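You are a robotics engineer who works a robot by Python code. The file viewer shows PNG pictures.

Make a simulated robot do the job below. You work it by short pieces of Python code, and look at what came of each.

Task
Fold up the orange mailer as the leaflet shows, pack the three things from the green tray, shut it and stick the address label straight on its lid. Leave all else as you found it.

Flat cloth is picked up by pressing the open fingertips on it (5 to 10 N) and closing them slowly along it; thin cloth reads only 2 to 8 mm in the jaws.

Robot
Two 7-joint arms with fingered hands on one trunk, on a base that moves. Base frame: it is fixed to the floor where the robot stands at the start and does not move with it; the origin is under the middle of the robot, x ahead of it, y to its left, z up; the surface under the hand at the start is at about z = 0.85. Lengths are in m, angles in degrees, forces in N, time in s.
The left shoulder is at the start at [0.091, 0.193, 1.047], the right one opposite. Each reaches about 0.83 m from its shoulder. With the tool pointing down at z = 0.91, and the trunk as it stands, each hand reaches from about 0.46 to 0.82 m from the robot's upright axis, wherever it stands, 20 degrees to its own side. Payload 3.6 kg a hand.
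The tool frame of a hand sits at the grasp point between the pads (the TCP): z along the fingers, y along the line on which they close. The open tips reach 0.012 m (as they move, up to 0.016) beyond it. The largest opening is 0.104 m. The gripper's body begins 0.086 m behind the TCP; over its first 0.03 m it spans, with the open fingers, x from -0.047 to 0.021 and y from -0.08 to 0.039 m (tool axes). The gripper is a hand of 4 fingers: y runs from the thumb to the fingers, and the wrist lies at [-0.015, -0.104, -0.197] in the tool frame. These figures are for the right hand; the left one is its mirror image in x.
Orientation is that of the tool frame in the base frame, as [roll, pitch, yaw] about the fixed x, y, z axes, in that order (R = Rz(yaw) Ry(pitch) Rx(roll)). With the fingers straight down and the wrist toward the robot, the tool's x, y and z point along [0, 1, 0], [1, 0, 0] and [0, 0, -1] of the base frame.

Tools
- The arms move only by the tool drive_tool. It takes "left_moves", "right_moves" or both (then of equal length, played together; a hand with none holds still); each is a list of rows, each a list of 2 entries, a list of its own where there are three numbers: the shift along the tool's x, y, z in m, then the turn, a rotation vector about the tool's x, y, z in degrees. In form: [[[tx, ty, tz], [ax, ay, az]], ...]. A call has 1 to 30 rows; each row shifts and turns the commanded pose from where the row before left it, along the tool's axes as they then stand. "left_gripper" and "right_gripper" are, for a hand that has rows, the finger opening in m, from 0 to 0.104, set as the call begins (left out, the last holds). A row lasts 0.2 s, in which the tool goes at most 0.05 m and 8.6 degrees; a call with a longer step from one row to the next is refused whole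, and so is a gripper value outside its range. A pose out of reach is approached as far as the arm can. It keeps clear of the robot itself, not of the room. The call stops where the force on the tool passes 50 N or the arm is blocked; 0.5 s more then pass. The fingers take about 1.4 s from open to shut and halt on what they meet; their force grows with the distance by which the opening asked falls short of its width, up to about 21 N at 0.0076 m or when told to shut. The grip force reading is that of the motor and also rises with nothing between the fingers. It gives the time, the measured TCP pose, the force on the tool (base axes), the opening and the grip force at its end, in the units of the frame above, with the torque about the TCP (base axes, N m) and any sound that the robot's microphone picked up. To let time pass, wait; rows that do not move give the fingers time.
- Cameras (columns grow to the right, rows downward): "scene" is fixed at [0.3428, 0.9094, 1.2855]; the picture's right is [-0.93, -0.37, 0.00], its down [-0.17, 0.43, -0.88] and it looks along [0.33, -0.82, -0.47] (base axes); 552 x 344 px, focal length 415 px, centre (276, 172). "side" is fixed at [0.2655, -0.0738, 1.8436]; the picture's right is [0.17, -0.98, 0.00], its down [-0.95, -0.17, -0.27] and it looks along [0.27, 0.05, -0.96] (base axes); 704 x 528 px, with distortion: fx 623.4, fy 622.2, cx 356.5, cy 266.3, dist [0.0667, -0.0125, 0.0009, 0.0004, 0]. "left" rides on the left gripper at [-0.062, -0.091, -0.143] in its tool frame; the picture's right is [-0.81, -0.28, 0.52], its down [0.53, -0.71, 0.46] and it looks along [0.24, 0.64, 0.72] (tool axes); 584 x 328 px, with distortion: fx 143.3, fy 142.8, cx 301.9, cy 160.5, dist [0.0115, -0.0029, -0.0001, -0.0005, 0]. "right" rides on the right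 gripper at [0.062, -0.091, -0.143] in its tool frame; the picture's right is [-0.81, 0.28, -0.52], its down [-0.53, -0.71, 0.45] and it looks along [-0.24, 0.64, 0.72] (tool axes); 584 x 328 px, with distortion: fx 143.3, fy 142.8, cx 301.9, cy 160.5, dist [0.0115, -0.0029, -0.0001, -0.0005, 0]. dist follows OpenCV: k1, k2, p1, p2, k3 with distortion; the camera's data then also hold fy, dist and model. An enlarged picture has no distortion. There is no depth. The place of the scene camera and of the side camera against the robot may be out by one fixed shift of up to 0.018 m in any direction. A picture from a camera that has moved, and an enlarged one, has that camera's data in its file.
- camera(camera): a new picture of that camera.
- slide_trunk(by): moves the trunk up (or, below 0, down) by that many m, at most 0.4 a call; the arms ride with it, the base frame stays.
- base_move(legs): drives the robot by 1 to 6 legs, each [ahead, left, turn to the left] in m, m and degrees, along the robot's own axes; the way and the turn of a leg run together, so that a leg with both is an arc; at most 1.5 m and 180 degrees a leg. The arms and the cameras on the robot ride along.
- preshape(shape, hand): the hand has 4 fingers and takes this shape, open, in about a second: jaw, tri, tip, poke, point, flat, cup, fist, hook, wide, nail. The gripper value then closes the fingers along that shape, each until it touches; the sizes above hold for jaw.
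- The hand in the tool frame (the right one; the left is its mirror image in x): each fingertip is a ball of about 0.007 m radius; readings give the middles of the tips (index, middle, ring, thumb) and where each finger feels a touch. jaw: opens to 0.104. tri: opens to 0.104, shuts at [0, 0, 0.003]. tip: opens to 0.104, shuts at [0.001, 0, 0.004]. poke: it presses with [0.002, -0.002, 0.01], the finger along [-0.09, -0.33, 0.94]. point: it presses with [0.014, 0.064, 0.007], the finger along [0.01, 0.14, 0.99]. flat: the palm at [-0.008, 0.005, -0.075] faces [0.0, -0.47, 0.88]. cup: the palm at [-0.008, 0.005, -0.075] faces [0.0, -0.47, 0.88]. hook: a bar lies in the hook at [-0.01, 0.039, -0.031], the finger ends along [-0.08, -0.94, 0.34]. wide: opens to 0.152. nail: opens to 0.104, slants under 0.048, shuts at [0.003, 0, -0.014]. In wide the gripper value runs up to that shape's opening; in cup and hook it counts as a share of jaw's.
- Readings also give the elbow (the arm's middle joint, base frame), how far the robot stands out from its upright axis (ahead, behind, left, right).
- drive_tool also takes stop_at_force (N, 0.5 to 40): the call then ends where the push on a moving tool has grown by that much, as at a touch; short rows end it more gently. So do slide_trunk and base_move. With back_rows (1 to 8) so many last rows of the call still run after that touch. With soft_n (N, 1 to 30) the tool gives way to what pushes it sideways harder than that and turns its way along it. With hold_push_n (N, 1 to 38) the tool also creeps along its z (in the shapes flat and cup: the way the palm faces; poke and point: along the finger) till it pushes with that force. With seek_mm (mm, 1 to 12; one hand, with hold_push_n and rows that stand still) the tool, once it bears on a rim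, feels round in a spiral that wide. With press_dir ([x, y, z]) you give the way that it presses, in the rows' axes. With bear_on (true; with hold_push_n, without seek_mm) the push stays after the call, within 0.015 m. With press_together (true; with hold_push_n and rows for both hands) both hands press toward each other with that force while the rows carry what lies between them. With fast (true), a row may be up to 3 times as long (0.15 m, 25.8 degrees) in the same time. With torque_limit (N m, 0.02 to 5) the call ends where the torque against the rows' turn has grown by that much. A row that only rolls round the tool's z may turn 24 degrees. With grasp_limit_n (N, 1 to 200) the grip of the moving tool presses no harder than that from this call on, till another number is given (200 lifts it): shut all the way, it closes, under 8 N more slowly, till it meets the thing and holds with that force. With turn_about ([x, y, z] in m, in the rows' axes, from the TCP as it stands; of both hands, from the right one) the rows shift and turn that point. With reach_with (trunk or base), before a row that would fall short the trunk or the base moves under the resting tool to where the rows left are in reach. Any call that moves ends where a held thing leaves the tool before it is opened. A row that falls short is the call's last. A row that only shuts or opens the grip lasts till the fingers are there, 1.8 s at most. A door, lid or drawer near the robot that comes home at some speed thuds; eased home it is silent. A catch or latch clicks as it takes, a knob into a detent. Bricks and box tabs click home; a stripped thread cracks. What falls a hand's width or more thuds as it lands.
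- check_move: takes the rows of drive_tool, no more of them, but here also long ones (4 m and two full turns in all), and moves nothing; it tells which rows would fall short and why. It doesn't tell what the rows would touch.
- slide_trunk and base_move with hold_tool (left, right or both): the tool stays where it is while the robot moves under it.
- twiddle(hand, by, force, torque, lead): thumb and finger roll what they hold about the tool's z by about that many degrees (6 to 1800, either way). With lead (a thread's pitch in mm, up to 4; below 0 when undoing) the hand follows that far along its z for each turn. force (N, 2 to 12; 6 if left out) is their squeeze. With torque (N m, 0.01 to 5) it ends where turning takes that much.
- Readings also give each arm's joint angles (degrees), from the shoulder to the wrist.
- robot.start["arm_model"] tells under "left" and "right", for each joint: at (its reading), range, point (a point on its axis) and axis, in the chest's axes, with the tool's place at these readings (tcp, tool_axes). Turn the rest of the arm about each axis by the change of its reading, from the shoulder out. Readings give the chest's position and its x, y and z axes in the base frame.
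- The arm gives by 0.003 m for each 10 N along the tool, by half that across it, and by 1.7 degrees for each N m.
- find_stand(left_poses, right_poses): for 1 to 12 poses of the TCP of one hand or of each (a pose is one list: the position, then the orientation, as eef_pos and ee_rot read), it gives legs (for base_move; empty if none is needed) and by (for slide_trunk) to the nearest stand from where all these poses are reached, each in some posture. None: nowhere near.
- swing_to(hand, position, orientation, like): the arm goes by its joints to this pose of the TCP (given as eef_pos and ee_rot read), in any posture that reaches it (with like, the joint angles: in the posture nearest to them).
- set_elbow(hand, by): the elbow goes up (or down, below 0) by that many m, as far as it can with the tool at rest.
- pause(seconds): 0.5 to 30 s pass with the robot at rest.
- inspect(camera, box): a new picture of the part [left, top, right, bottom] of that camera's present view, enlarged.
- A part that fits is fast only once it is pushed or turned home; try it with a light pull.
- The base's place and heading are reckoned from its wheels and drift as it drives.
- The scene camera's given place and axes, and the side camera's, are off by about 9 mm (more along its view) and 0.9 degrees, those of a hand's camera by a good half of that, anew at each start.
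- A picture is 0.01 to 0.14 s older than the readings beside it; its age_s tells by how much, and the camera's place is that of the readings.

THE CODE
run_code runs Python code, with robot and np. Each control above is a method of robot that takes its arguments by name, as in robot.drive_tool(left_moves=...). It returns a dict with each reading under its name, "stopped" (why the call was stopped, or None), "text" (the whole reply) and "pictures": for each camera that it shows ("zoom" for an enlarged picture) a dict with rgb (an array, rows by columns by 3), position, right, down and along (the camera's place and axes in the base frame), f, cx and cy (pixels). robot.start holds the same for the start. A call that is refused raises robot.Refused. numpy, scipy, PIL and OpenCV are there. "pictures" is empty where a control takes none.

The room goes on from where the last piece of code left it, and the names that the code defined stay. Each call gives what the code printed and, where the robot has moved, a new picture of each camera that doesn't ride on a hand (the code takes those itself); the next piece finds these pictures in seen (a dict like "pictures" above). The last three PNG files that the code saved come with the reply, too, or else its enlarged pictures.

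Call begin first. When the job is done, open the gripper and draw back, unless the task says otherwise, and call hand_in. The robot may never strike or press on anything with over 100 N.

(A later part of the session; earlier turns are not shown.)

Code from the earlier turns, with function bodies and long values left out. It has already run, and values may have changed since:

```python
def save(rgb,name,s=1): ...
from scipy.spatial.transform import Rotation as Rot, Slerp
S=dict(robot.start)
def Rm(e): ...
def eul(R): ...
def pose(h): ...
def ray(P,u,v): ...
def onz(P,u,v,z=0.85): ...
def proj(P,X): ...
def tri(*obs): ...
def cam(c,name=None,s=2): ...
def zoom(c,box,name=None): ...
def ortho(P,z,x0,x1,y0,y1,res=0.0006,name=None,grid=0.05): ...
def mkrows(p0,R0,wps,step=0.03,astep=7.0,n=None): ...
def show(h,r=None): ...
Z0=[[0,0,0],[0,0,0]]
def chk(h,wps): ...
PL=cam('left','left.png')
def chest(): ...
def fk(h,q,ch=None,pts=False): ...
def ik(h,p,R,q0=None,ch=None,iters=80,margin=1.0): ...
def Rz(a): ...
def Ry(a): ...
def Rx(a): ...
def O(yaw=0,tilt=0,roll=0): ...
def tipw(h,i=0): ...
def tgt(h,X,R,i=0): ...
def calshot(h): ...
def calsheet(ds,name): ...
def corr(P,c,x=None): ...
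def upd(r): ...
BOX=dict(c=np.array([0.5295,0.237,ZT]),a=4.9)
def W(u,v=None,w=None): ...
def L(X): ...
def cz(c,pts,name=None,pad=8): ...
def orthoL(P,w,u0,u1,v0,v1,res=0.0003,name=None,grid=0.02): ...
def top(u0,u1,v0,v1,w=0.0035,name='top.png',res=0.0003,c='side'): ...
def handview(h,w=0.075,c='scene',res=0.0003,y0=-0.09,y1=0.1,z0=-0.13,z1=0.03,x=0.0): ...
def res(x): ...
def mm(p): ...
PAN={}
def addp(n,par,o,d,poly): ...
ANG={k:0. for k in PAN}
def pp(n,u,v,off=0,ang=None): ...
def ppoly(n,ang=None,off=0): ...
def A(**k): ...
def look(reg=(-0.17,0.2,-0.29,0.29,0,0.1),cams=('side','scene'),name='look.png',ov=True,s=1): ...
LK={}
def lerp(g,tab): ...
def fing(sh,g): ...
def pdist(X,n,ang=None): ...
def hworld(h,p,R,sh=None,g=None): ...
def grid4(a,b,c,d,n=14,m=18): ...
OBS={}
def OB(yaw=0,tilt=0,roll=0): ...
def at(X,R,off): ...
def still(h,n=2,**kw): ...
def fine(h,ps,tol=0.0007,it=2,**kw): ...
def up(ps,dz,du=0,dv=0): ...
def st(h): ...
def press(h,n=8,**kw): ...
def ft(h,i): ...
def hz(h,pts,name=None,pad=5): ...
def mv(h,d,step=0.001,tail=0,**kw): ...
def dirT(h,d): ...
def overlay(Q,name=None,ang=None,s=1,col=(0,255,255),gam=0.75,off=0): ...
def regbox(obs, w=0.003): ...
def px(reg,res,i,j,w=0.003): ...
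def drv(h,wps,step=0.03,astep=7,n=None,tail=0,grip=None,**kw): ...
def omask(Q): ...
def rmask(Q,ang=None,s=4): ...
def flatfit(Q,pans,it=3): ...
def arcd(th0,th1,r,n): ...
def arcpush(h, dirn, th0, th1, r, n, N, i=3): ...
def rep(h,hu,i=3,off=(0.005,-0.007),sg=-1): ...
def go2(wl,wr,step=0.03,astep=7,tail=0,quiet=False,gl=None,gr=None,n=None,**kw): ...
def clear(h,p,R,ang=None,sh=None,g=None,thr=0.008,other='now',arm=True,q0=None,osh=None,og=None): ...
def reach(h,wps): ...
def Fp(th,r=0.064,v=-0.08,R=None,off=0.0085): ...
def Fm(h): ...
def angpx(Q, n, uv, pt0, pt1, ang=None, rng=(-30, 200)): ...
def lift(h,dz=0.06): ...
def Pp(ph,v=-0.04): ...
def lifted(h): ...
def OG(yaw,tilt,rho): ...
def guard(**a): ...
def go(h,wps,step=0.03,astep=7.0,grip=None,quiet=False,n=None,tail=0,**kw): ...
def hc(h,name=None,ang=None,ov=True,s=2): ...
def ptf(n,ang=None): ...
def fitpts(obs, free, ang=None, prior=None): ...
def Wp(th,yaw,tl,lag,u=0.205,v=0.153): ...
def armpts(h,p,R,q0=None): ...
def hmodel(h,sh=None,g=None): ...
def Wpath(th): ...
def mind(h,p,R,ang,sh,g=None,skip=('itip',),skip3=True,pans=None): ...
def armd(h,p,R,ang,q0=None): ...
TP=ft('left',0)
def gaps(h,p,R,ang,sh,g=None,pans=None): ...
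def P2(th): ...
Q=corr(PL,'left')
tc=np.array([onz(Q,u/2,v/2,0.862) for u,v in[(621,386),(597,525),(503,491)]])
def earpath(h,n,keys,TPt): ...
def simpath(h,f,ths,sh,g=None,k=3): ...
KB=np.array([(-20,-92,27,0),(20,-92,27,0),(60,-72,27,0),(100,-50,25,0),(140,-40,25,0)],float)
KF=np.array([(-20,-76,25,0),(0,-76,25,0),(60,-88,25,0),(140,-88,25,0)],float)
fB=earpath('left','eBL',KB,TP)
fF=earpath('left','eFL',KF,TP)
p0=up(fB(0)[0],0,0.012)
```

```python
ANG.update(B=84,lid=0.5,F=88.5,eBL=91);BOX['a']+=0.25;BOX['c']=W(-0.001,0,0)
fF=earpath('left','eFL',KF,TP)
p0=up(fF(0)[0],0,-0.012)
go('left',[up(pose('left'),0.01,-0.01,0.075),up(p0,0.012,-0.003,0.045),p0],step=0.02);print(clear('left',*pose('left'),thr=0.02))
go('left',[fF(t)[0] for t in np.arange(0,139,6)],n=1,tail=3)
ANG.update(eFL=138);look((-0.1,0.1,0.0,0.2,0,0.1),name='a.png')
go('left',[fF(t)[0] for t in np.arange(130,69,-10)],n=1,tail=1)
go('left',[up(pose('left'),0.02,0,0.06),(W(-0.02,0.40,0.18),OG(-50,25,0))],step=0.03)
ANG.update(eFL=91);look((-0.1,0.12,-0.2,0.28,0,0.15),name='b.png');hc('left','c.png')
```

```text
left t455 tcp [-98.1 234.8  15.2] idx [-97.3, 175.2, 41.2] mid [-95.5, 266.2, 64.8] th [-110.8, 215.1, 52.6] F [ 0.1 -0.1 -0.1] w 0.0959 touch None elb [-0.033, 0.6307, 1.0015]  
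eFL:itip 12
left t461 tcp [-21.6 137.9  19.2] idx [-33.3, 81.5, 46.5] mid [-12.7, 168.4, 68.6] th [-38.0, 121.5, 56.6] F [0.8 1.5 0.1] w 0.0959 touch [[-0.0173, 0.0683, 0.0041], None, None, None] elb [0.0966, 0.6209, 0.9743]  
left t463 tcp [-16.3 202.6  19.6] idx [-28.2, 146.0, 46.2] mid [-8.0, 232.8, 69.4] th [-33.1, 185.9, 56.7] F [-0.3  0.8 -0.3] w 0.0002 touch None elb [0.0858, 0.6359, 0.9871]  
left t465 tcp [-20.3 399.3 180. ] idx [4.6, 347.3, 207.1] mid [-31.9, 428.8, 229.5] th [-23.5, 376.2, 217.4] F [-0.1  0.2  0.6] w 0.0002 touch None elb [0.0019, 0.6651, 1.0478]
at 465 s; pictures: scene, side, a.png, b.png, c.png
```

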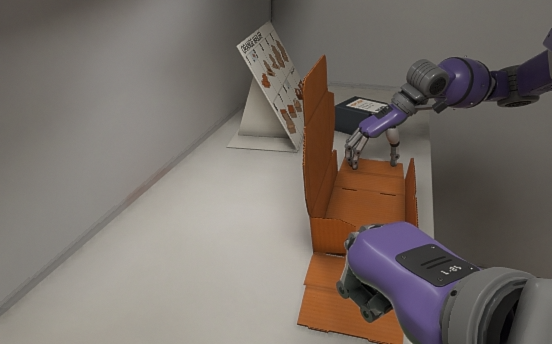

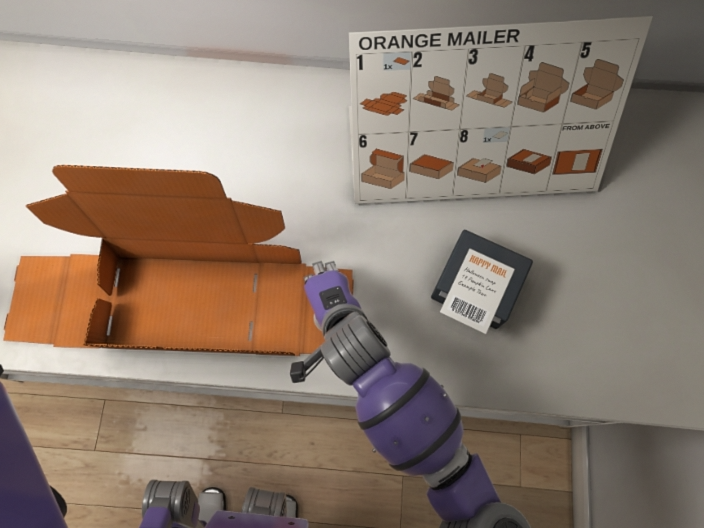

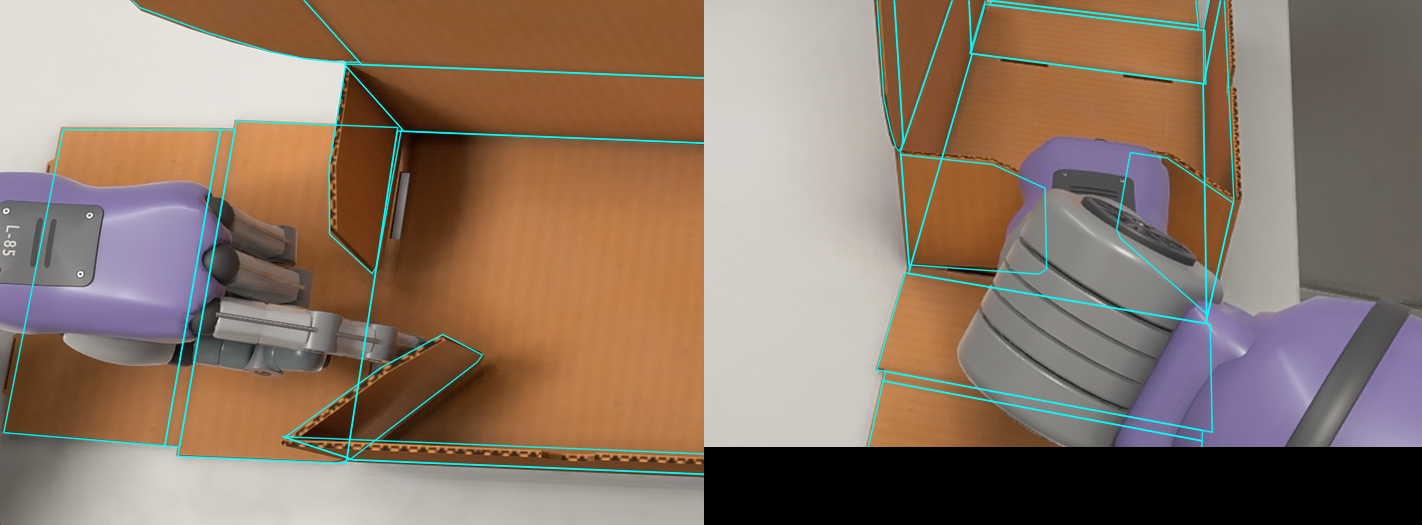

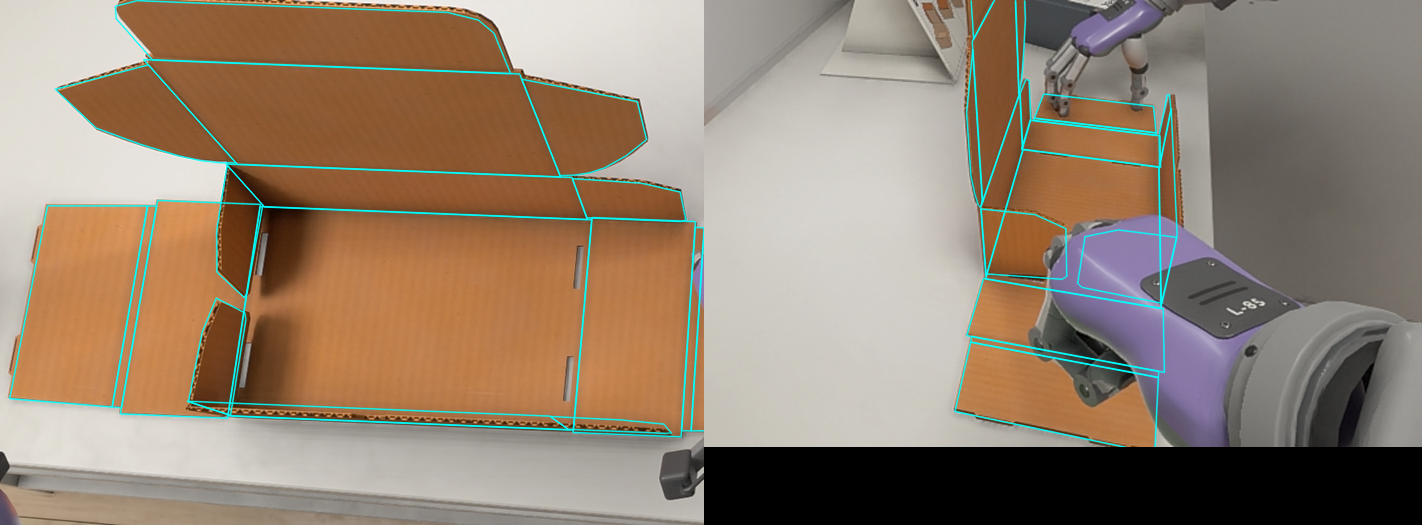

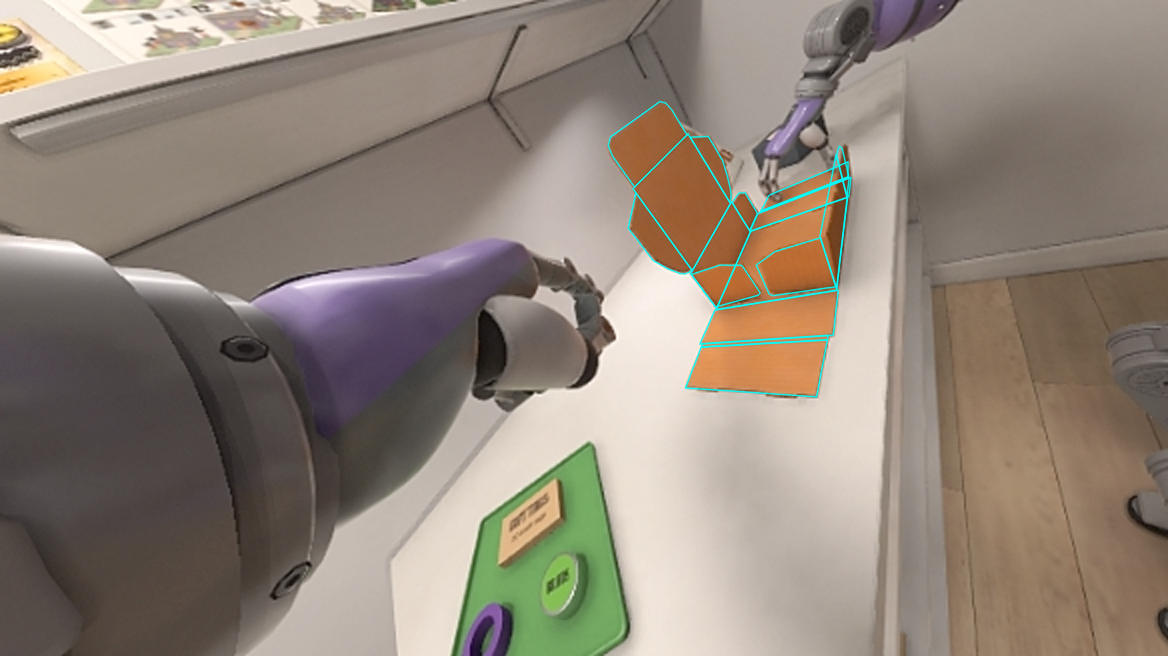

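```python
TRAY1=LK['left']
ANG.update(F=85,eFL=93,B=83.5)
upd(robot.preshape(shape='jaw',hand='left'));still('left',2,left_gripper=0.082)
ph=at([-0.005,0.236,0.0105],OB(-22,0,0),[0,0,0.003])
go('left',[up(ph,0.11),up(ph,0.015)],step=0.03);fine('left',up(ph,0.005));press('left',26)
lift('right',0.13)
upd(robot.preshape(shape='point',hand='right'));TPr=ft('right',0);print(TPr)
KB=np.array([(-20,-92,12,0),(20,-92,12,0),(60,-75,15,0),(100,-52,20,0),(140,-42,20,0)],float)
KF=np.array([(-20,-76,12,0),(0,-76,12,0),(60,-88,12,0),(140,-88,15,0)],float)
fB=earpath('right','eBR',KB,TPr);fF=earpath('right','eFR',KF,TPr)
simpath('right',fB,(-12,0,20,40,60,80,100,120,140),'point');simpath('right',fF,(-12,0,30,60,90,120,140),'point')
```

```text
left t470 tcp [ -4.5 236.3  27.9] idx [37.3, 213.4, 23.5] mid [45.2, 228.0, 23.9] th [-49.4, 254.9, 25.0] F [ 0.3  0.4 -0.7] w 0.08 touch None elb [0.1013, 0.696, 1.1962]  
left t472 tcp [ -0.2 234.3  12.6] idx [41.5, 211.3, 8.8] mid [44.8, 228.2, 9.8] th [-48.6, 253.6, 8.7] F [-1.6  2.3 26. ] w 0.08 touch [None, [0.0079, 0.0459, 0.0106], None, [-0.0035, -0.0565, 0.0092]] elb [0.1164, 0.6902, 1.1995]  
right t473 tcp [  -4.1 -237.7   19.8] idx [37.6, -214.7, 15.7] mid [44.3, -230.4, 15.3] th [-49.6, -256.1, 16.6] F [-0.2 -0.1  0.1] w 0.0839 touch None elb [0.1751, -0.2534, 1.0124] stopped in row 3 (right hand): the held thing left the tool; the commanded pose is now the 
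right t476 tcp [  -0.8 -235.6  143.5] idx [40.9, -212.6, 139.3] mid [47.6, -228.3, 138.9] th [-46.3, -254.0, 140.4] F [ 0.8 -0.6 -0.7] w 0.0839 touch None elb [0.2235, -0.2511, 1.048]  
[ 0.0139  0.0646 -0.001 ]
-12 [ 117. -233.   29.] [('i3', -3.5), ('i2', -3.5), ('itip', -0.2), ('ttip', 14.3)] [ 82.  32. -34.  54.  95. -95. -85.] 0.0 0.122 []
0 [ 106. -236.   30.] [('i3', -1.5), ('i2', -1.5), ('itip', 0.1), ('ttip', 16.1)] [ 80.  34. -34.  59.  96. -95. -83.] 0.0 0.117 []
20 [  86. -235.   32.] [('itip', 0.6), ('i3', 1.0), ('i2', 1.9), ('i1', 19.2)] [ 76.  37. -32.  67.  97. -94. -80.] 0.0 0.111 []
40 [  59. -230.   33.] [('itip', 0.8), ('i3', 1.9), ('i2', 4.2), ('i1', 21.2)] [ 65.  43. -28.  83.  99. -85. -69.] 0.0 0.11 []
60 [  35. -216.   33.] [('itip', 0.9), ('i3', 2.8), ('i2', 6.4), ('i1', 23.5)] [ 55.  48. -24.  96.  98. -74. -58.] 0.0003 0.105 []
80 [  13. -197.   31.] [('itip', 1.0), ('i3', 3.4), ('i2', 8.4), ('i1', 25.9)] [ 44.  52. -20. 110.  92. -60. -44.] 0.0 0.099 []
100 [  -1. -172.   29.] [('itip', 0.9), ('i3', 4.1), ('i2', 10.3), ('i1', 28.3)] [ 35.  54. -18. 122.  76. -48. -25.] 0.0 0.099 []
120 [  -2. -151.   28.] [('itip', 1.0), ('i3', 4.6), ('i2', 11.7), ('i1', 30.0)] [ 34.  51. -20. 126.  62. -48. -12.] 0.0002 0.095 []
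140 [   3. -131.   27.] [('itip', 1.0), ('i3', 4.7), ('i2', 12.1), ('i1', 30.0)] [ 35.  45. -22. 129.  50. -52.  -2.] 0.0 0.086 []
-12 [-102. -235.   29.] [('i3', -2.9), ('i2', -2.9), ('itip', 0.3), ('i1', 16.0)] [ 17.  69.  -2. 123. 105. -60. -58.] 0.0001 0.145 []
0 [ -90. -238.   30.] [('i3', -0.8), ('i2', -0.8), ('itip', 0.5), ('i1', 17.2)] [ 22.  68.  -5. 121. 105. -62. -59.] 0.0 0.142 []
30 [ -54. -235.   33.] [('itip', 1.0), ('i3', 1.8), ('i2', 3.3), ('i1', 20.4)] [ 41.  61. -17. 112. 105. -73. -62.] 0.0 0.125 []
60 [ -24. -216.   35.] [('itip', 1.3), ('i3', 3.1), ('i2', 6.7), ('i1', 23.8)] [ 53.  53. -24. 104. 103. -81. -64.] 0.0001 0.116 []
90 [ -13. -189.   35.] [('itip', 1.3), ('i3', 4.0), ('i2', 9.3), ('i1', 25.8)] [ 55.  49. -27. 103. 100. -80. -61.] 0.0 0.11 []
120 [ -16. -160.   33.] [('itip', 1.0), ('i3', 3.7), ('i2', 9.1), ('i1', 23.3)] [ 55.  47. -28. 106.  98. -78. -58.] 0.0 0.103 []
140 [ -26. -143.   31.] [('itip', 0.6), ('i3', 2.9), ('i2', 7.3), ('i1', 19.2)] [ 54.  46. -29. 109.  97. -76. -56.] 0.0 0.099 []
at 477 s; pictures: scene, side
```

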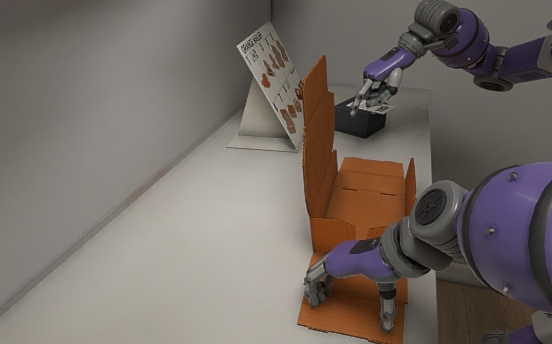

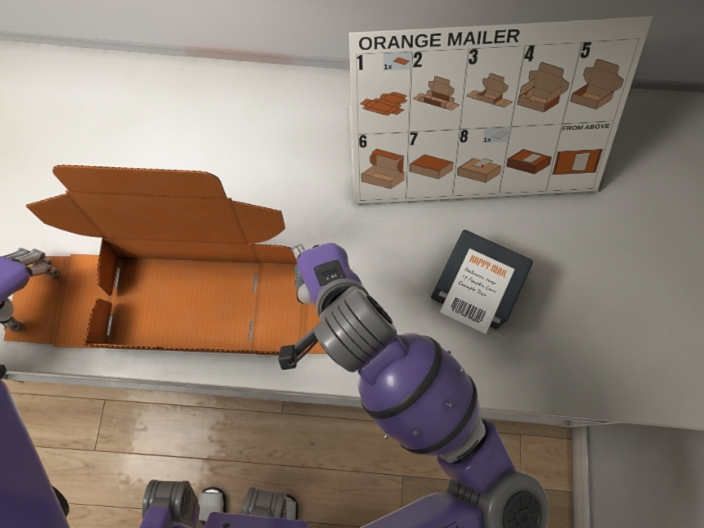

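```python
def pathclear(h,wps,ang=None,thr=0.012,step=0.025,**kw):
    p,R=pose(h);worst={};q0=None
    for p1,R1 in wps:
        n=max(1,int(np.linalg.norm(p1-p)/step),int(np.degrees(Rot.from_matrix(R.T@R1).magnitude())/10));sl=Slerp([0,1],Rot.from_matrix([R,R1]))
        for t in np.linspace(0,1,n+1)[1:]:
            pt,Rt=p+(p1-p)*t,sl(t).as_matrix();q0=ik(h,pt,Rt,q0)[0]
            for s_ in clear(h,pt,Rt,ang=ang,thr=thr,q0=q0,**kw).split(', '):
                if not s_:continue
                if ' ' not in s_: worst[s_[:2]]=0;continue
                k,v=s_.rsplit(' ',1);worst[k]=min(worst.get(k,999),float(v))
        p,R=p1,R1
    print('path',h,worst);return worst
def sgo(h,wps,lim=3,ang=None,ok=(),**kw):
    w=pathclear(h,wps,ang)
    bad={k:v for k,v in w.items() if v<lim and not any(o in k for o in ok)}
    if bad: raise Exception('PATH %s'%bad)
    return go(h,wps,**kw)
p0=up(fB(0)[0],0,0.012)
sgo('right',[up(p0,0.09,-0.04,-0.045),up(p0,0.03,0.005,-0.025),p0],step=0.025)
go('right',[fB(t)[0] for t in np.arange(0,139,6)],n=1,tail=3)
go('right',[fB(t)[0] for t in np.arange(130,69,-10)],n=1,tail=1)
ANG.update(eBR=91)
p0=up(fF(0)[0],0,-0.012)
sgo('right',[up(pose('right'),0.01,-0.01,-0.075),up(p0,0.012,-0.003,-0.045),p0],step=0.025)
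go('right',[fF(t)[0] for t in np.arange(0,137,5.9)],n=1,tail=3)
go('right',[fF(t)[0] for t in np.arange(130,69,-10)],n=1,tail=1)
ANG.update(eFR=91)
sgo('right',[up(pose('right'),0.03,0,-0.05),(W(-0.03,-0.36,0.22),OG(30,15,0))],step=0.03)
look((-0.1,0.12,-0.28,0.2,0,0.15),name='b.png');hc('right','c.png')
```

```text
path right {'eBR:i2': 10.0}
right t481 tcp [ 115.  -234.9   25.6] idx [98.8, -173.9, 38.4] mid [124.4, -253.3, 80.9] th [97.3, -211.6, 58.2] F [0.  0.3 0.6] w 0.0 touch None elb [0.3281, -0.1299, 1.0296]  
right t487 tcp [   2.9 -133.1   30.4] idx [37.3, -82.5, 52.8] mid [-10.5, -157.4, 82.6] th [5.6, -107.9, 66.0] F [-0.7 -1.8  0.7] w 0.0 touch [[0.0105, 0.0702, 0.0042], None, None, None] elb [0.1463, -0.1928, 0.937]  
right t490 tcp [  23.2 -207.5   30.6] idx [31.0, -146.8, 48.6] mid [23.0, -232.3, 84.2] th [14.9, -181.8, 65.0] F [-0.8  0.1 -0.4] w 0.0 touch None elb [0.2011, -0.2221, 0.9887]  
path right {'eFR:i2': 11.0}
right t492 tcp [-102.6 -238.2   32. ] idx [-101.6, -175.8, 45.4] mid [-98.4, -258.8, 87.2] th [-113.0, -211.2, 64.8] F [ 0.4  0.8 -0.2] w 0.0 touch None elb [0.1086, -0.2864, 1.0518]  
right t498 tcp [ -24.7 -145.7   31.3] idx [-36.4, -85.8, 46.9] mid [-16.7, -167.3, 85.7] th [-40.9, -122.9, 64.9] F [ 0.8 -0.9  0.4] w 0.0962 touch [[0.0181, 0.0687, 0.0071], None, None, None] elb [0.2236, -0.2003, 0.982]  
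right t500 tcp [ -17.  -208.9   35.8] idx [-27.8, -147.1, 50.0] mid [-8.5, -228.8, 90.8] th [-32.6, -184.9, 68.9] F [-0.1  0.2  0.1] w 0.0 touch None elb [0.2146, -0.2219, 0.9976]  
path right {}
right t502 tcp [ -29.4 -360.7  219.1] idx [16.5, -318.8, 236.0] mid [-44.1, -379.2, 273.2] th [-18.9, -335.2, 253.0] F [-0.4 -0.5 -0.6] w 0.0 touch None elb [0.1076, -0.3006, 1.0764]
at 502 s; pictures: scene, side, b.png, c.png
```

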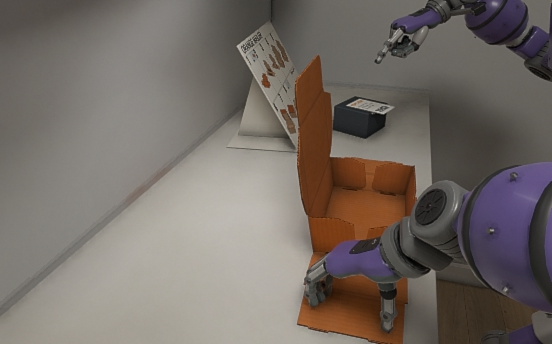

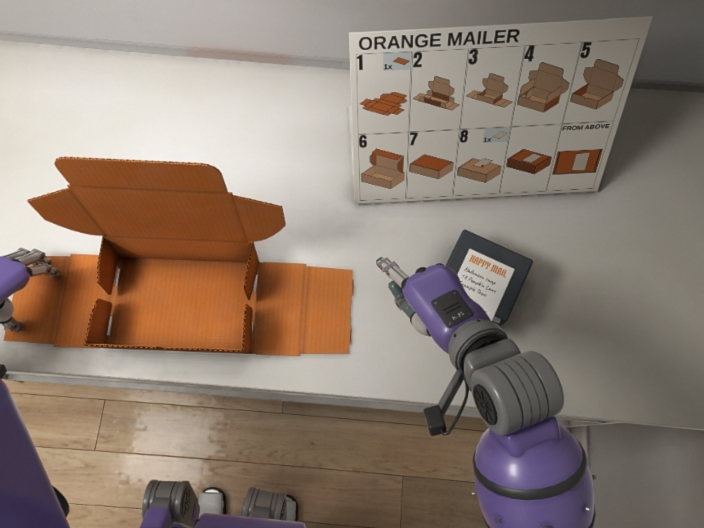

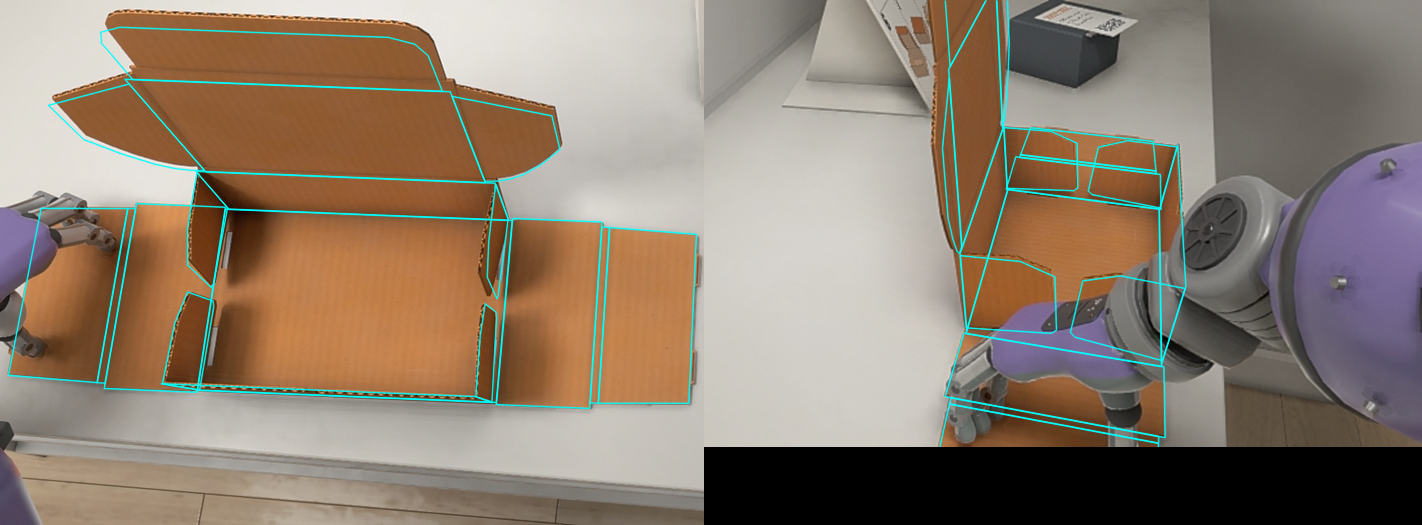

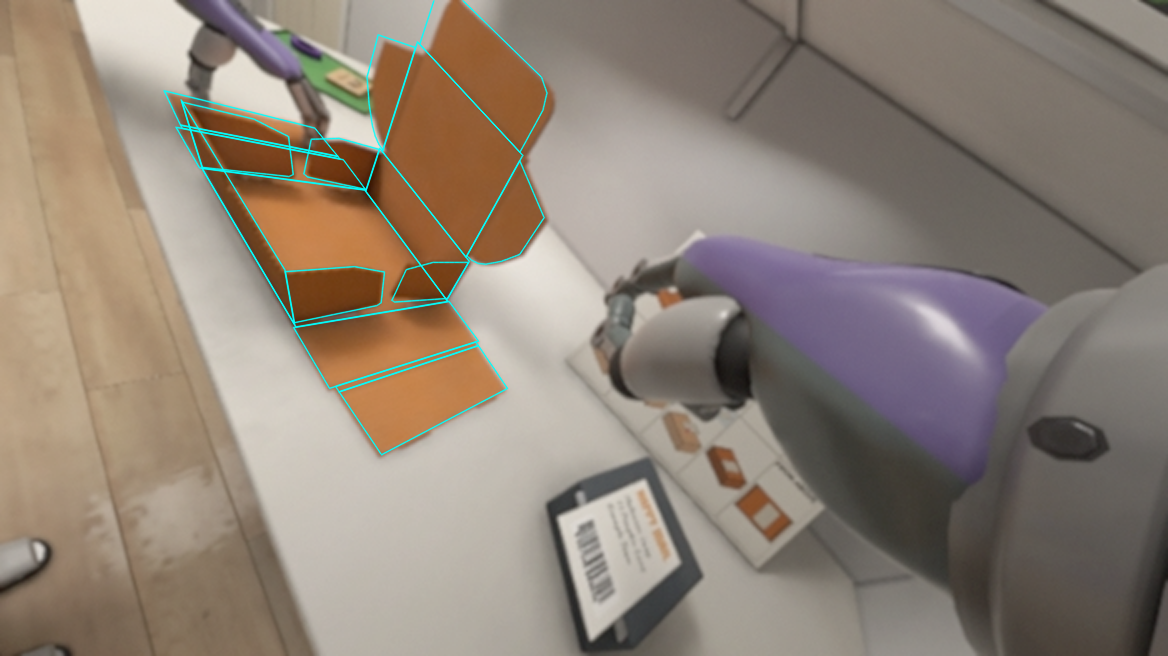

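```python
ANG.update(B=81.5,eBR=96,F=85)
lift('left',0.14)
upd(robot.preshape(shape='nail',hand='right'));still('right',2,right_gripper=0.045);TR=ft('right',3)
ph=at([-0.008,0.035,0.0105],OB(-85,0,0),[0,0,0.003])
print(clear('left',*ph,g=0.06,thr=0.025,other=None));reach('left',[up(ph,0.14),ph])
ps=at([-0.003,-0.287,0.013],OB(90,6),TR)
print(clear('right',*ps,other=ph,og=0.06),np.round(ik('right',*ps)[0]));reach('right',[up(ps,0.1),ps])
def Sp(s_,S_,phi,tilt,r=0.058,u=-0.003,T=None):
    g=1 if s_=='L' else -1;a=A(**{'S'+s_:S_,'T'+s_:phi/2,'I'+s_:phi/2})
    return at(pp('I'+s_,u,g*(0.2023+r),-0.0085,a),OB(-90*g,tilt),T),a
q0=None
for S_,phi,tl in[(0,37,10),(0,50,10),(20,57,12),(45,57,14),(70,57,14),(90,57,10),(90,80,8),(90,95,8)]:
    p_,a=Sp('R',S_,phi,tl,T=TR);q0=ik('right',*p_,q0)[0];print(S_,phi,np.round(L(p_[0]+p_[1]@TR)*1000),np.round(q0),clear('right',*p_,ang=a,other=ph,og=0.06,thr=0.015,q0=q0),'| L',clear('left',*ph,ang=a,g=0.06,other=None,thr=0.015))
```

```text
left t503 tcp [  0.2 235.3  18.8] idx [42.3, 211.8, 15.3] mid [48.7, 228.1, 15.2] th [-45.7, 253.2, 14.3] F [ 0.4 -0.2 -0.3] w 0.086 touch None elb [0.1127, 0.6929, 1.1977] stopped in row 3 (left hand): the held thing left the tool; the commanded pose is now the  
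left t506 tcp [ -1.9 235.9 155.7] idx [40.1, 212.4, 152.2] mid [46.6, 228.7, 152.1] th [-47.8, 253.9, 151.2] F [-0.7 -0.1  0.4] w 0.0861 touch None elb [0.0718, 0.6973, 1.1996]  
base:itip -0, table:itip 3
left every row is in reach
table:ttip 7 [ 58.  53. -30.  94.  99. -83. -71.]
right every row is in reach
0 37 [  -3. -253.   32.] [ 59.  51. -31.  97. 102. -82. -67.] IR:ttip -1 | L base:itip -0, table:itip 3
0 50 [  -3. -245.   43.] [ 60.  51. -31.  99. 102. -82. -65.] IR:ttip -0 | L base:itip -0, table:itip 3
20 57 [  -3. -217.   87.] [ 65.  50. -30. 104. 103. -83. -57.] IR:ttip 0 | L base:itip -0, table:itip 3
45 57 [  -3. -172.  119.] [ 69.  45. -32. 107. 102. -82. -48.] IR:ttip 1 | L base:itip -0, table:itip 3
70 57 [  -3. -117.  130.] [ 73.  39. -36. 110.  97. -80. -40.] IR:ttip 1 | L base:itip -0, table:itip 3
90 57 [ -3. -73. 121.] [ 77.  33. -43. 110.  89. -80. -33.] IR:ttip 1, other:i3-palm 21 | L base:itip -0, table:itip 3
90 80 [ -3. -61. 100.] [ 76.  31. -46. 109.  85. -79. -33.] IR:ttip 1, other:i2-palm -5 | L base:itip -0, table:itip 3
90 95 [ -3. -57.  84.] [ 74.  31. -47. 108.  84. -77. -34.] IR:t2 0, other:i2-palm -14 | L base:itip -0, table:itip 3
at 509 s; pictures: scene, side
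```

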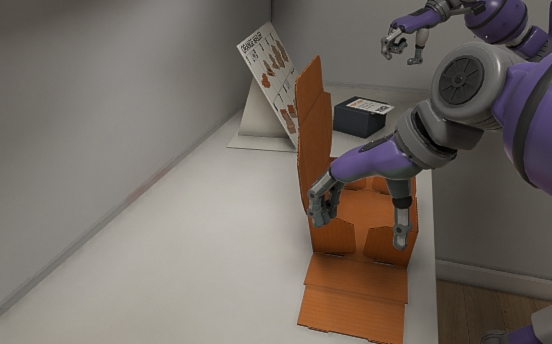

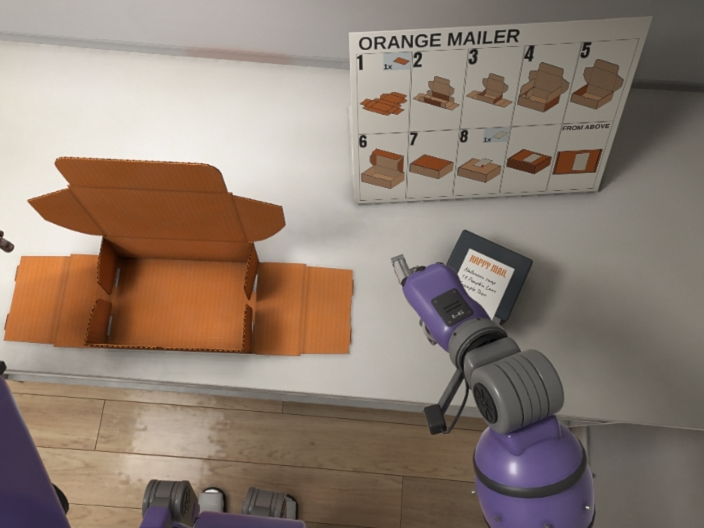

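```python
sgo('left',[(W(-0.02,0.12,0.17),OB(-60,0,0)),up(ph,0.13)],step=0.03,grip=0.06)
fine('left',up(ph,0.12));sgo('left',[up(ph,0.015)],step=0.03);fine('left',up(ph,0.005));press('left',24)
Q=cz('side',[W(u,v,0) for u in(-0.12,0.12) for v in(-0.29,0.29)])
flatfit(Q,[('IR',1),('IR',0),('IR',2),('IL',1),('IL',2),('IL',0),('SR',3),('SL',3)])
ps=at([-0.003,-0.287,0.013],OB(90,6),TR)
sgo('right',[up(ps,0.13,0,-0.01),up(ps,0.005)],step=0.03,lim=-1);fine('right',ps)
mv('right',[0,0,-0.008],stop_at_force=1.5)
r=upd(robot.drive_tool(right_moves=[Z0]*10,hold_push_n=7,press_dir=dirT('right',[0,1,-0.15])));st('right');st('left')
overlay(Q,'a.png',s=1.5)
```

```text
path left {}
left t512 tcp [ -9.3  32.8 142. ] idx [-12.8, -4.6, 138.3] mid [4.4, -2.7, 137.0] th [-12.8, 70.8, 139.0] F [0.3 0.6 0.4] w 0.0596 touch None elb [0.2549, 0.6086, 1.2812]  
path left {}
left t514 tcp [-8.3 37.6 29.8] idx [-11.9, 0.2, 26.4] mid [5.3, 2.1, 25.0] th [-11.8, 75.6, 26.5] F [ 0.8  0.1 -0.8] w 0.0596 touch None elb [0.2821, 0.5961, 1.2291]  
left t516 tcp [-6.2 30.5 14.5] idx [-9.5, -6.0, 10.6] mid [7.7, -4.3, 10.9] th [-8.8, 69.4, 11.8] F [-1.8  1.8 25.7] w 0.0588 touch [[-0.0094, 0.0379, 0.0122], [0.0077, 0.035, 0.0116], None, [-0.0027, -0.0426, 0.0113]] elb [0.2905, 0.5864, 1.2251]  
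{'c': array([0.4325, 0.2466, 0.85  ]), 'a': 7.323625146250923} 2.0818311973816233
path right {'table:ttip': 12.0}
right t520 tcp [  -0.2 -256.3    8.6] idx [-1.6, -227.5, 26.6] mid [8.1, -264.2, 54.5] th [-1.5, -288.2, 19.5] F [ 1.  -0.2 -0.4] w 0.0453 touch None elb [0.2798, -0.2416, 1.2001]  
right t524 tcp [  -0.4 -253.3   -2.9] idx [-1.8, -224.4, 15.0] mid [7.7, -261.1, 43.1] th [-1.8, -285.1, 8.0] F [0.5 0.1 0.3] w 0.0453 touch None elb [0.2805, -0.2402, 1.1931] stopped in row 8 (right hand): the force on the tool changed by as much as was asked; the  
right t526 tcp [  -0.6 -249.9   -4.2] idx [-1.9, -221.0, 13.6] mid [7.4, -257.6, 41.8] th [-2.1, -281.7, 6.8] F [-0.6 -6.9  3.3] w 0.0452 touch [None, None, None, [-0.0017, -0.0279, -0.0075]] elb [0.2847, -0.2379, 1.1942]  
left t526 tcp [-5.9 31.  15. ] idx [-9.0, -5.5, 10.9] mid [8.2, -3.7, 11.2] th [-8.9, 68.7, 11.9] F [ 0.2 -0.3 21.8] w 0.0593 touch [[-0.0093, 0.0383, 0.0113], [0.0077, 0.0359, 0.0122], None, [-0.0044, -0.0412, 0.0123]] elb [0.2918, 0.5852, 1.2293]
at 526 s; pictures: scene, side, a.png
```

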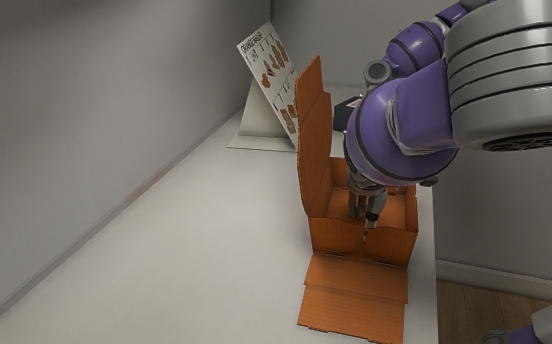

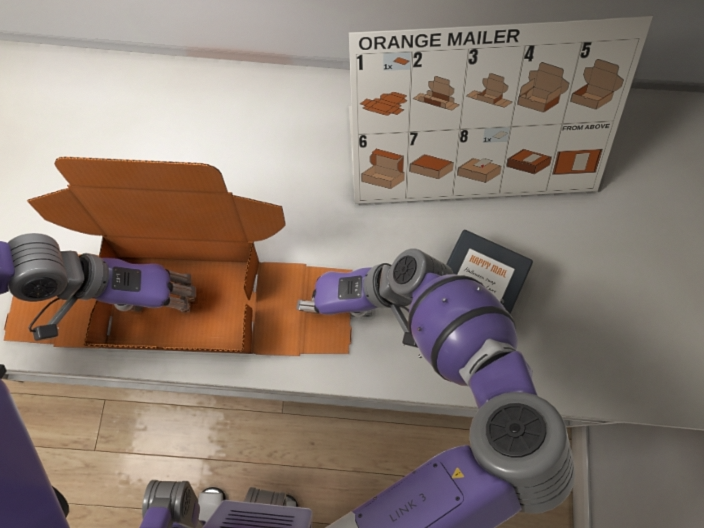

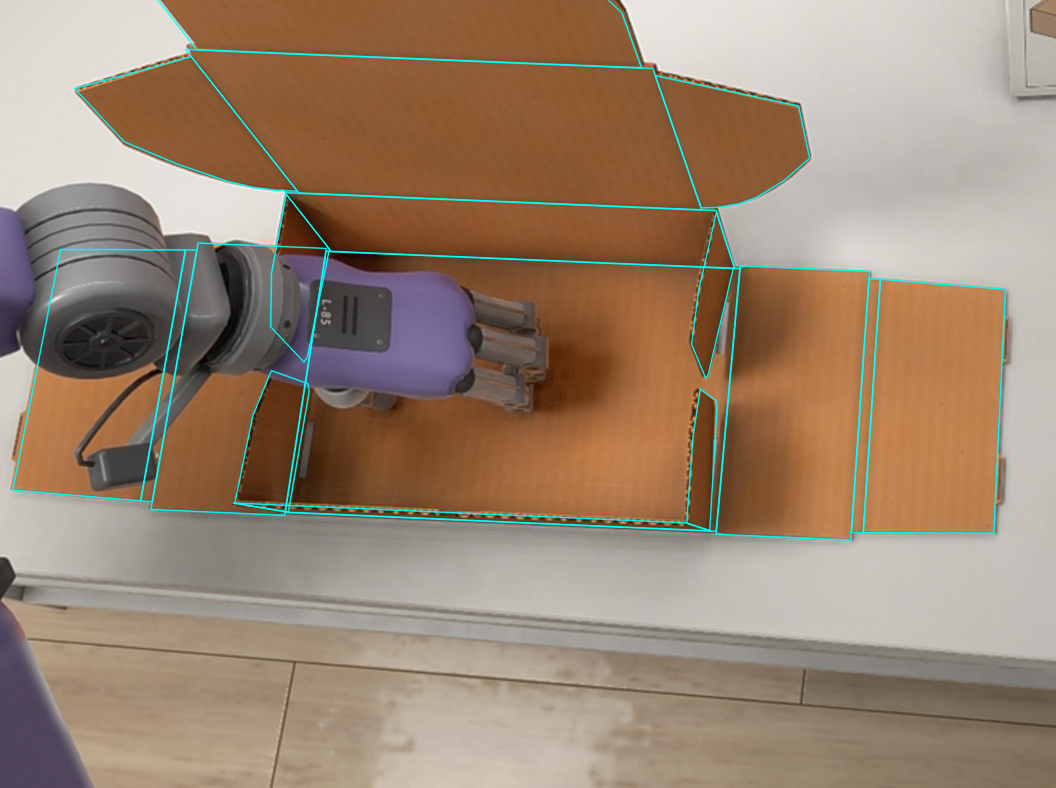

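```python
print(ANG,BOX)
st('left');st('right')
```

```text
{'base': 0.0, 'F': 85, 'B': 81.5, 'lid': 0.5, 'tuck': 0.0, 'eFL': 93, 'eBL': 91, 'SL': 0.0, 'TL': 0.0, 'IL': 0.0, 'wL': 6, 'eFR': 91, 'eBR': 96, 'SR': 0.0, 'TR': 0.0, 'IR': 0.0, 'wR': 0.0, 'pitch': 0.0} {'c': array([0.4325, 0.2466, 0.85  ]), 'a': 7.323625146250923}
left t526 tcp [-5.9 31.  15. ] idx [-9.0, -5.5, 10.9] mid [8.2, -3.7, 11.2] th [-8.9, 68.7, 11.9] F [ 0.2 -0.3 21.8] w 0.0593 touch [[-0.0093, 0.0383, 0.0113], [0.0077, 0.0359, 0.0122], None, [-0.0044, -0.0412, 0.0123]] elb [0.2918, 0.5852, 1.2293]  
right t526 tcp [  -0.6 -249.9   -4.2] idx [-1.9, -221.0, 13.6] mid [7.4, -257.6, 41.8] th [-2.1, -281.7, 6.8] F [-0.6 -6.9  3.3] w 0.0452 touch [None, None, None, [-0.0017, -0.0279, -0.0075]] elb [0.2847, -0.2379, 1.1942]
at 526 s; pictures: none, as the robot has not moved
```

```python
print(PAN)
look()
```

```text
{'base': {'par': None, 'o': array([0., 0.]), 'd': array([1., 0.]), 'poly': array([[-0.0762, -0.1206],
       [ 0.0762, -0.1206],
       [ 0.0762,  0.1206],
       [-0.0762,  0.1206]])}, 'F': {'par': 'base', 'o': array([-0.0762,  0.    ]), 'd': array([-1.,  0.]), 'poly': array([[-0.0762, -0.1175],
       [-0.1511, -0.1175],
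       [-0.1511,  0.1175],
       [-0.0762,  0.1175]])}, 'B': {'par': 'base', 'o': array([0.0762, 0.    ]), 'd': array([1., 0.]), 'poly': array([[ 0.0762, -0.1175],
       [ 0.1507, -0.1175],
       [ 0.1507,  0.1175],
       [ 0.0762,  0.1175]])}, 'lid': {'par': 'B', 'o': array([0.1507, 0.    ]), 'd': array([1., 0.]), 'poly': array([[ 0.1507, -0.1098],
       [ 0.2999, -0.1098],
       [ 0.2999,  0.1098],
       [ 0.1507,  0.1098]])}, 'tuck': {'par': 'lid', 'o': array([0.2999, 0.    ]), 'd': array([1., 0.]), 'poly': array([[ 0.2999, -0.1046],
       [ 0.3475, -0.1046],
       [ 0.3615, -0.0989],
       [ 0.3685, -0.0839],
       [ 0.3685,  0.0839],
       [ 0.3615,  0.0989],
       [ 0.3475,  0.1046],
       [ 0.2999,  0.1046]])}, 'eFL': {'par': 'F', 'o': array([0.    , 0.1175]), 'd': array([0., 1.]), 'poly': array([[-0.0794,  0.1175],
       [-0.1491,  0.1175],
       [-0.1461,  0.1638],
       [-0.1333,  0.1894],
       [-0.0829,  0.1894],
       [-0.0794,  0.1852]])}, 'eBL': {'par': 'B', 'o': array([0.    , 0.1175]), 'd': array([0., 1.]), 'poly': array([[0.0794, 0.1175],
       [0.1488, 0.1175],
       [0.1458, 0.1638],
       [0.1332, 0.1894],
       [0.0829, 0.1894],
       [0.0794, 0.1852]])}, 'SL': {'par': 'base', 'o': array([0.    , 0.1206]), 'd': array([0., 1.]), 'poly': array([[-0.0779,  0.1206],
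       [ 0.0779,  0.1206],
       [ 0.0779,  0.1957],
       [-0.0779,  0.1957]])}, 'TL': {'par': 'SL', 'o': array([0.    , 0.1957]), 'd': array([0., 1.]), 'poly': array([[-0.0736,  0.1957],
       [ 0.0736,  0.1957],
       [ 0.0734,  0.2023],
       [-0.0734,  0.2023]])}, 'IL': {'par': 'TL', 'o': array([0.    , 0.2023]), 'd': array([0., 1.]), 'poly': array([[-0.0734,  0.2023],
       [ 0.0734,  0.2023],
       [ 0.0705,  0.2749],
       [-0.0705,  0.2749]])}, 'wL': {'par': 'lid', 'o': array([0.    , 0.1098]), 'd': array([0., 1.]), 'poly': array([[0.1533, 0.1098],
       [0.2933, 0.1098],
       [0.2699, 0.175 ],
       [0.2162, 0.175 ],
       [0.1897, 0.1588],
       [0.1688, 0.1418],
       [0.1598, 0.1308],
       [0.1548, 0.1198]])}, 'eFR': {'par': 'F', 'o': array([ 0.    , -0.1175]), 'd': array([ 0., -1.]), 'poly': array([[-0.0794, -0.1175],
       [-0.1491, -0.1175],
       [-0.1461, -0.1638],
       [-0.1333, -0.1894],
       [-0.0829, -0.1894],
       [-0.0794, -0.1852]])}, 'eBR': {'par': 'B', 'o': array([ 0.    , -0.1175]), 'd': array([ 0., -1.]), 'poly': array([[ 0.0794, -0.1175],
       [ 0.1488, -0.1175],
       [ 0.1458, -0.1638],
       [ 0.1332, -0.1894],
       [ 0.0829, -0.1894],
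       [ 0.0794, -0.1852]])}, 'SR': {'par': 'base', 'o': array([ 0.    , -0.1206]), 'd': array([ 0., -1.]), 'poly': array([[-0.0779, -0.1206],
       [ 0.0779, -0.1206],
       [ 0.0779, -0.1957],
       [-0.0779, -0.1957]])}, 'TR': {'par': 'SR', 'o': array([ 0.    , -0.1957]), 'd': array([ 0., -1.]), 'poly': array([[-0.0736, -0.1957],
       [ 0.0736, -0.1957],
       [ 0.0734, -0.2023],
       [-0.0734, -0.2023]])}, 'IR': {'par': 'TR', 'o': array([ 0.    , -0.2023]), 'd': array([ 0., -1.]), 'poly': array([[-0.0734, -0.2023],
       [ 0.0734, -0.2023],
       [ 0.0705, -0.2749],
       [-0.0705, -0.2749]])}, 'wR': {'par': 'lid', 'o': array([ 0.    , -0.1098]), 'd': array([ 0., -1.]), 'poly': array([[ 0.1533, -0.1098],
       [ 0.2933, -0.1098],
       [ 0.2699, -0.175 ],
       [ 0.2162, -0.175 ],
       [ 0.1897, -0.1588],
       [ 0.1688, -0.1418],
       [ 0.1598, -0.1308],
       [ 0.1548, -0.1198]])}}
at 526 s; pictures: look.png
```

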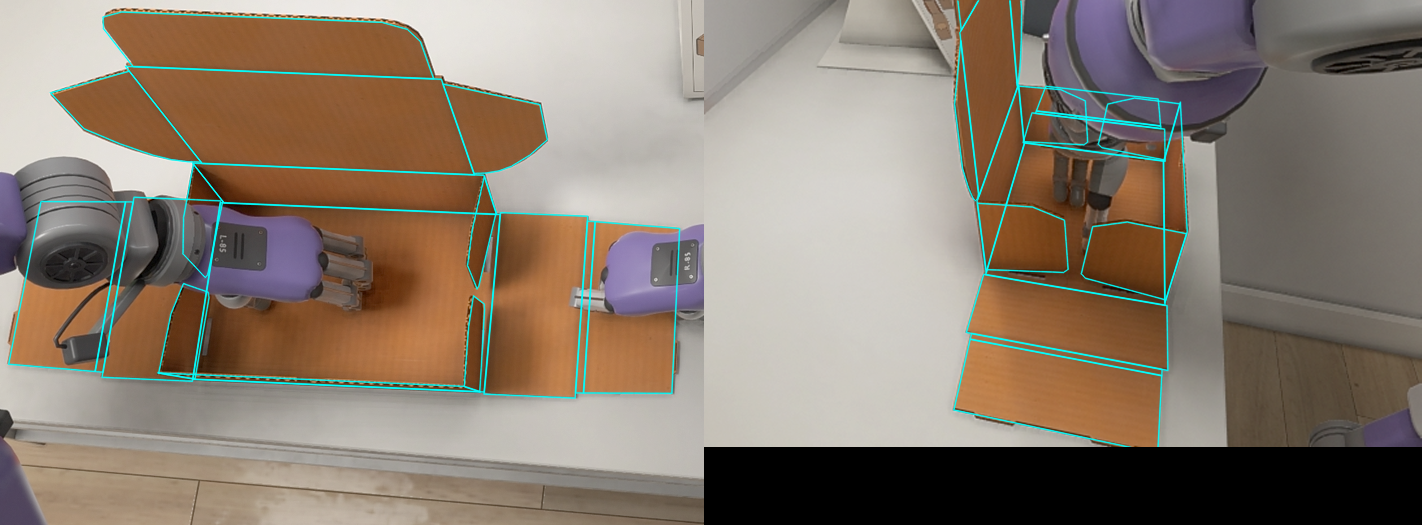

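```python
def phi_of(h='right',g=-1,hv=0.199):
    X=L(tipw(h,3));return np.degrees(np.arctan2(X[2]-0.0068,g*X[1]-hv)),np.hypot(X[2]-0.0068,g*X[1]-hv)
th=0
for th1,N in ((12,7),(27,8),(42,8)):
    r=arcpush('right',(0,-1),th,th1,0.079,4,N);st('right');print(phi_of());th=th1
    if S['right_touch'][3] is None or r['stopped']: break
look(ov=False)
```

```text
right t527 tcp [  -0.6 -248.9   11.1] idx [-1.9, -220.0, 29.0] mid [7.4, -256.6, 57.1] th [-2.1, -280.3, 23.0] F [ 0.4 -8.5  0.6] w 0.0446 touch [None, None, None, [-0.0019, -0.0255, -0.0053]] elb [0.2798, -0.2439, 1.1998]  
right t527 tcp [  -0.6 -248.9   11.1] idx [-1.9, -220.0, 29.0] mid [7.4, -256.6, 57.1] th [-2.1, -280.3, 23.0] F [ 0.4 -8.5  0.6] w 0.0446 touch [None, None, None, [-0.0019, -0.0255, -0.0053]] elb [0.2798, -0.2439, 1.1998]  
(np.float64(11.27379461433505), np.float64(0.08294704680274194))
right t528 tcp [  -1.  -242.9   32.3] idx [-2.4, -214.0, 50.2] mid [6.9, -250.6, 78.3] th [-2.6, -274.3, 44.2] F [-0.6 -8.9  2.5] w 0.0445 touch [None, None, None, [-0.0023, -0.0243, -0.0068]] elb [0.277, -0.2433, 1.2106]  
right t528 tcp [  -1.  -242.9   32.3] idx [-2.4, -214.0, 50.2] mid [6.9, -250.6, 78.3] th [-2.6, -274.3, 44.2] F [-0.6 -8.9  2.5] w 0.0445 touch [None, None, None, [-0.0023, -0.0243, -0.0068]] elb [0.277, -0.2433, 1.2106]  
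(np.float64(26.40977094385878), np.float64(0.08412087711635487))
right t530 tcp [  -1.1 -232.    49.5] idx [-2.5, -203.1, 67.4] mid [6.8, -239.7, 95.5] th [-2.7, -263.4, 61.4] F [-0.2 -5.7  4. ] w 0.0445 touch [None, None, None, [-0.0026, -0.0254, -0.0074]] elb [0.2764, -0.243, 1.2197]  
right t530 tcp [  -1.1 -232.    49.5] idx [-2.5, -203.1, 67.4] mid [6.8, -239.7, 95.5] th [-2.7, -263.4, 61.4] F [-0.2 -5.7  4. ] w 0.0445 touch [None, None, None, [-0.0026, -0.0254, -0.0074]] elb [0.2764, -0.243, 1.2197]  
(np.float64(40.28347902728904), np.float64(0.08447030278259744))
at 530 s; pictures: scene, side, look.png
```

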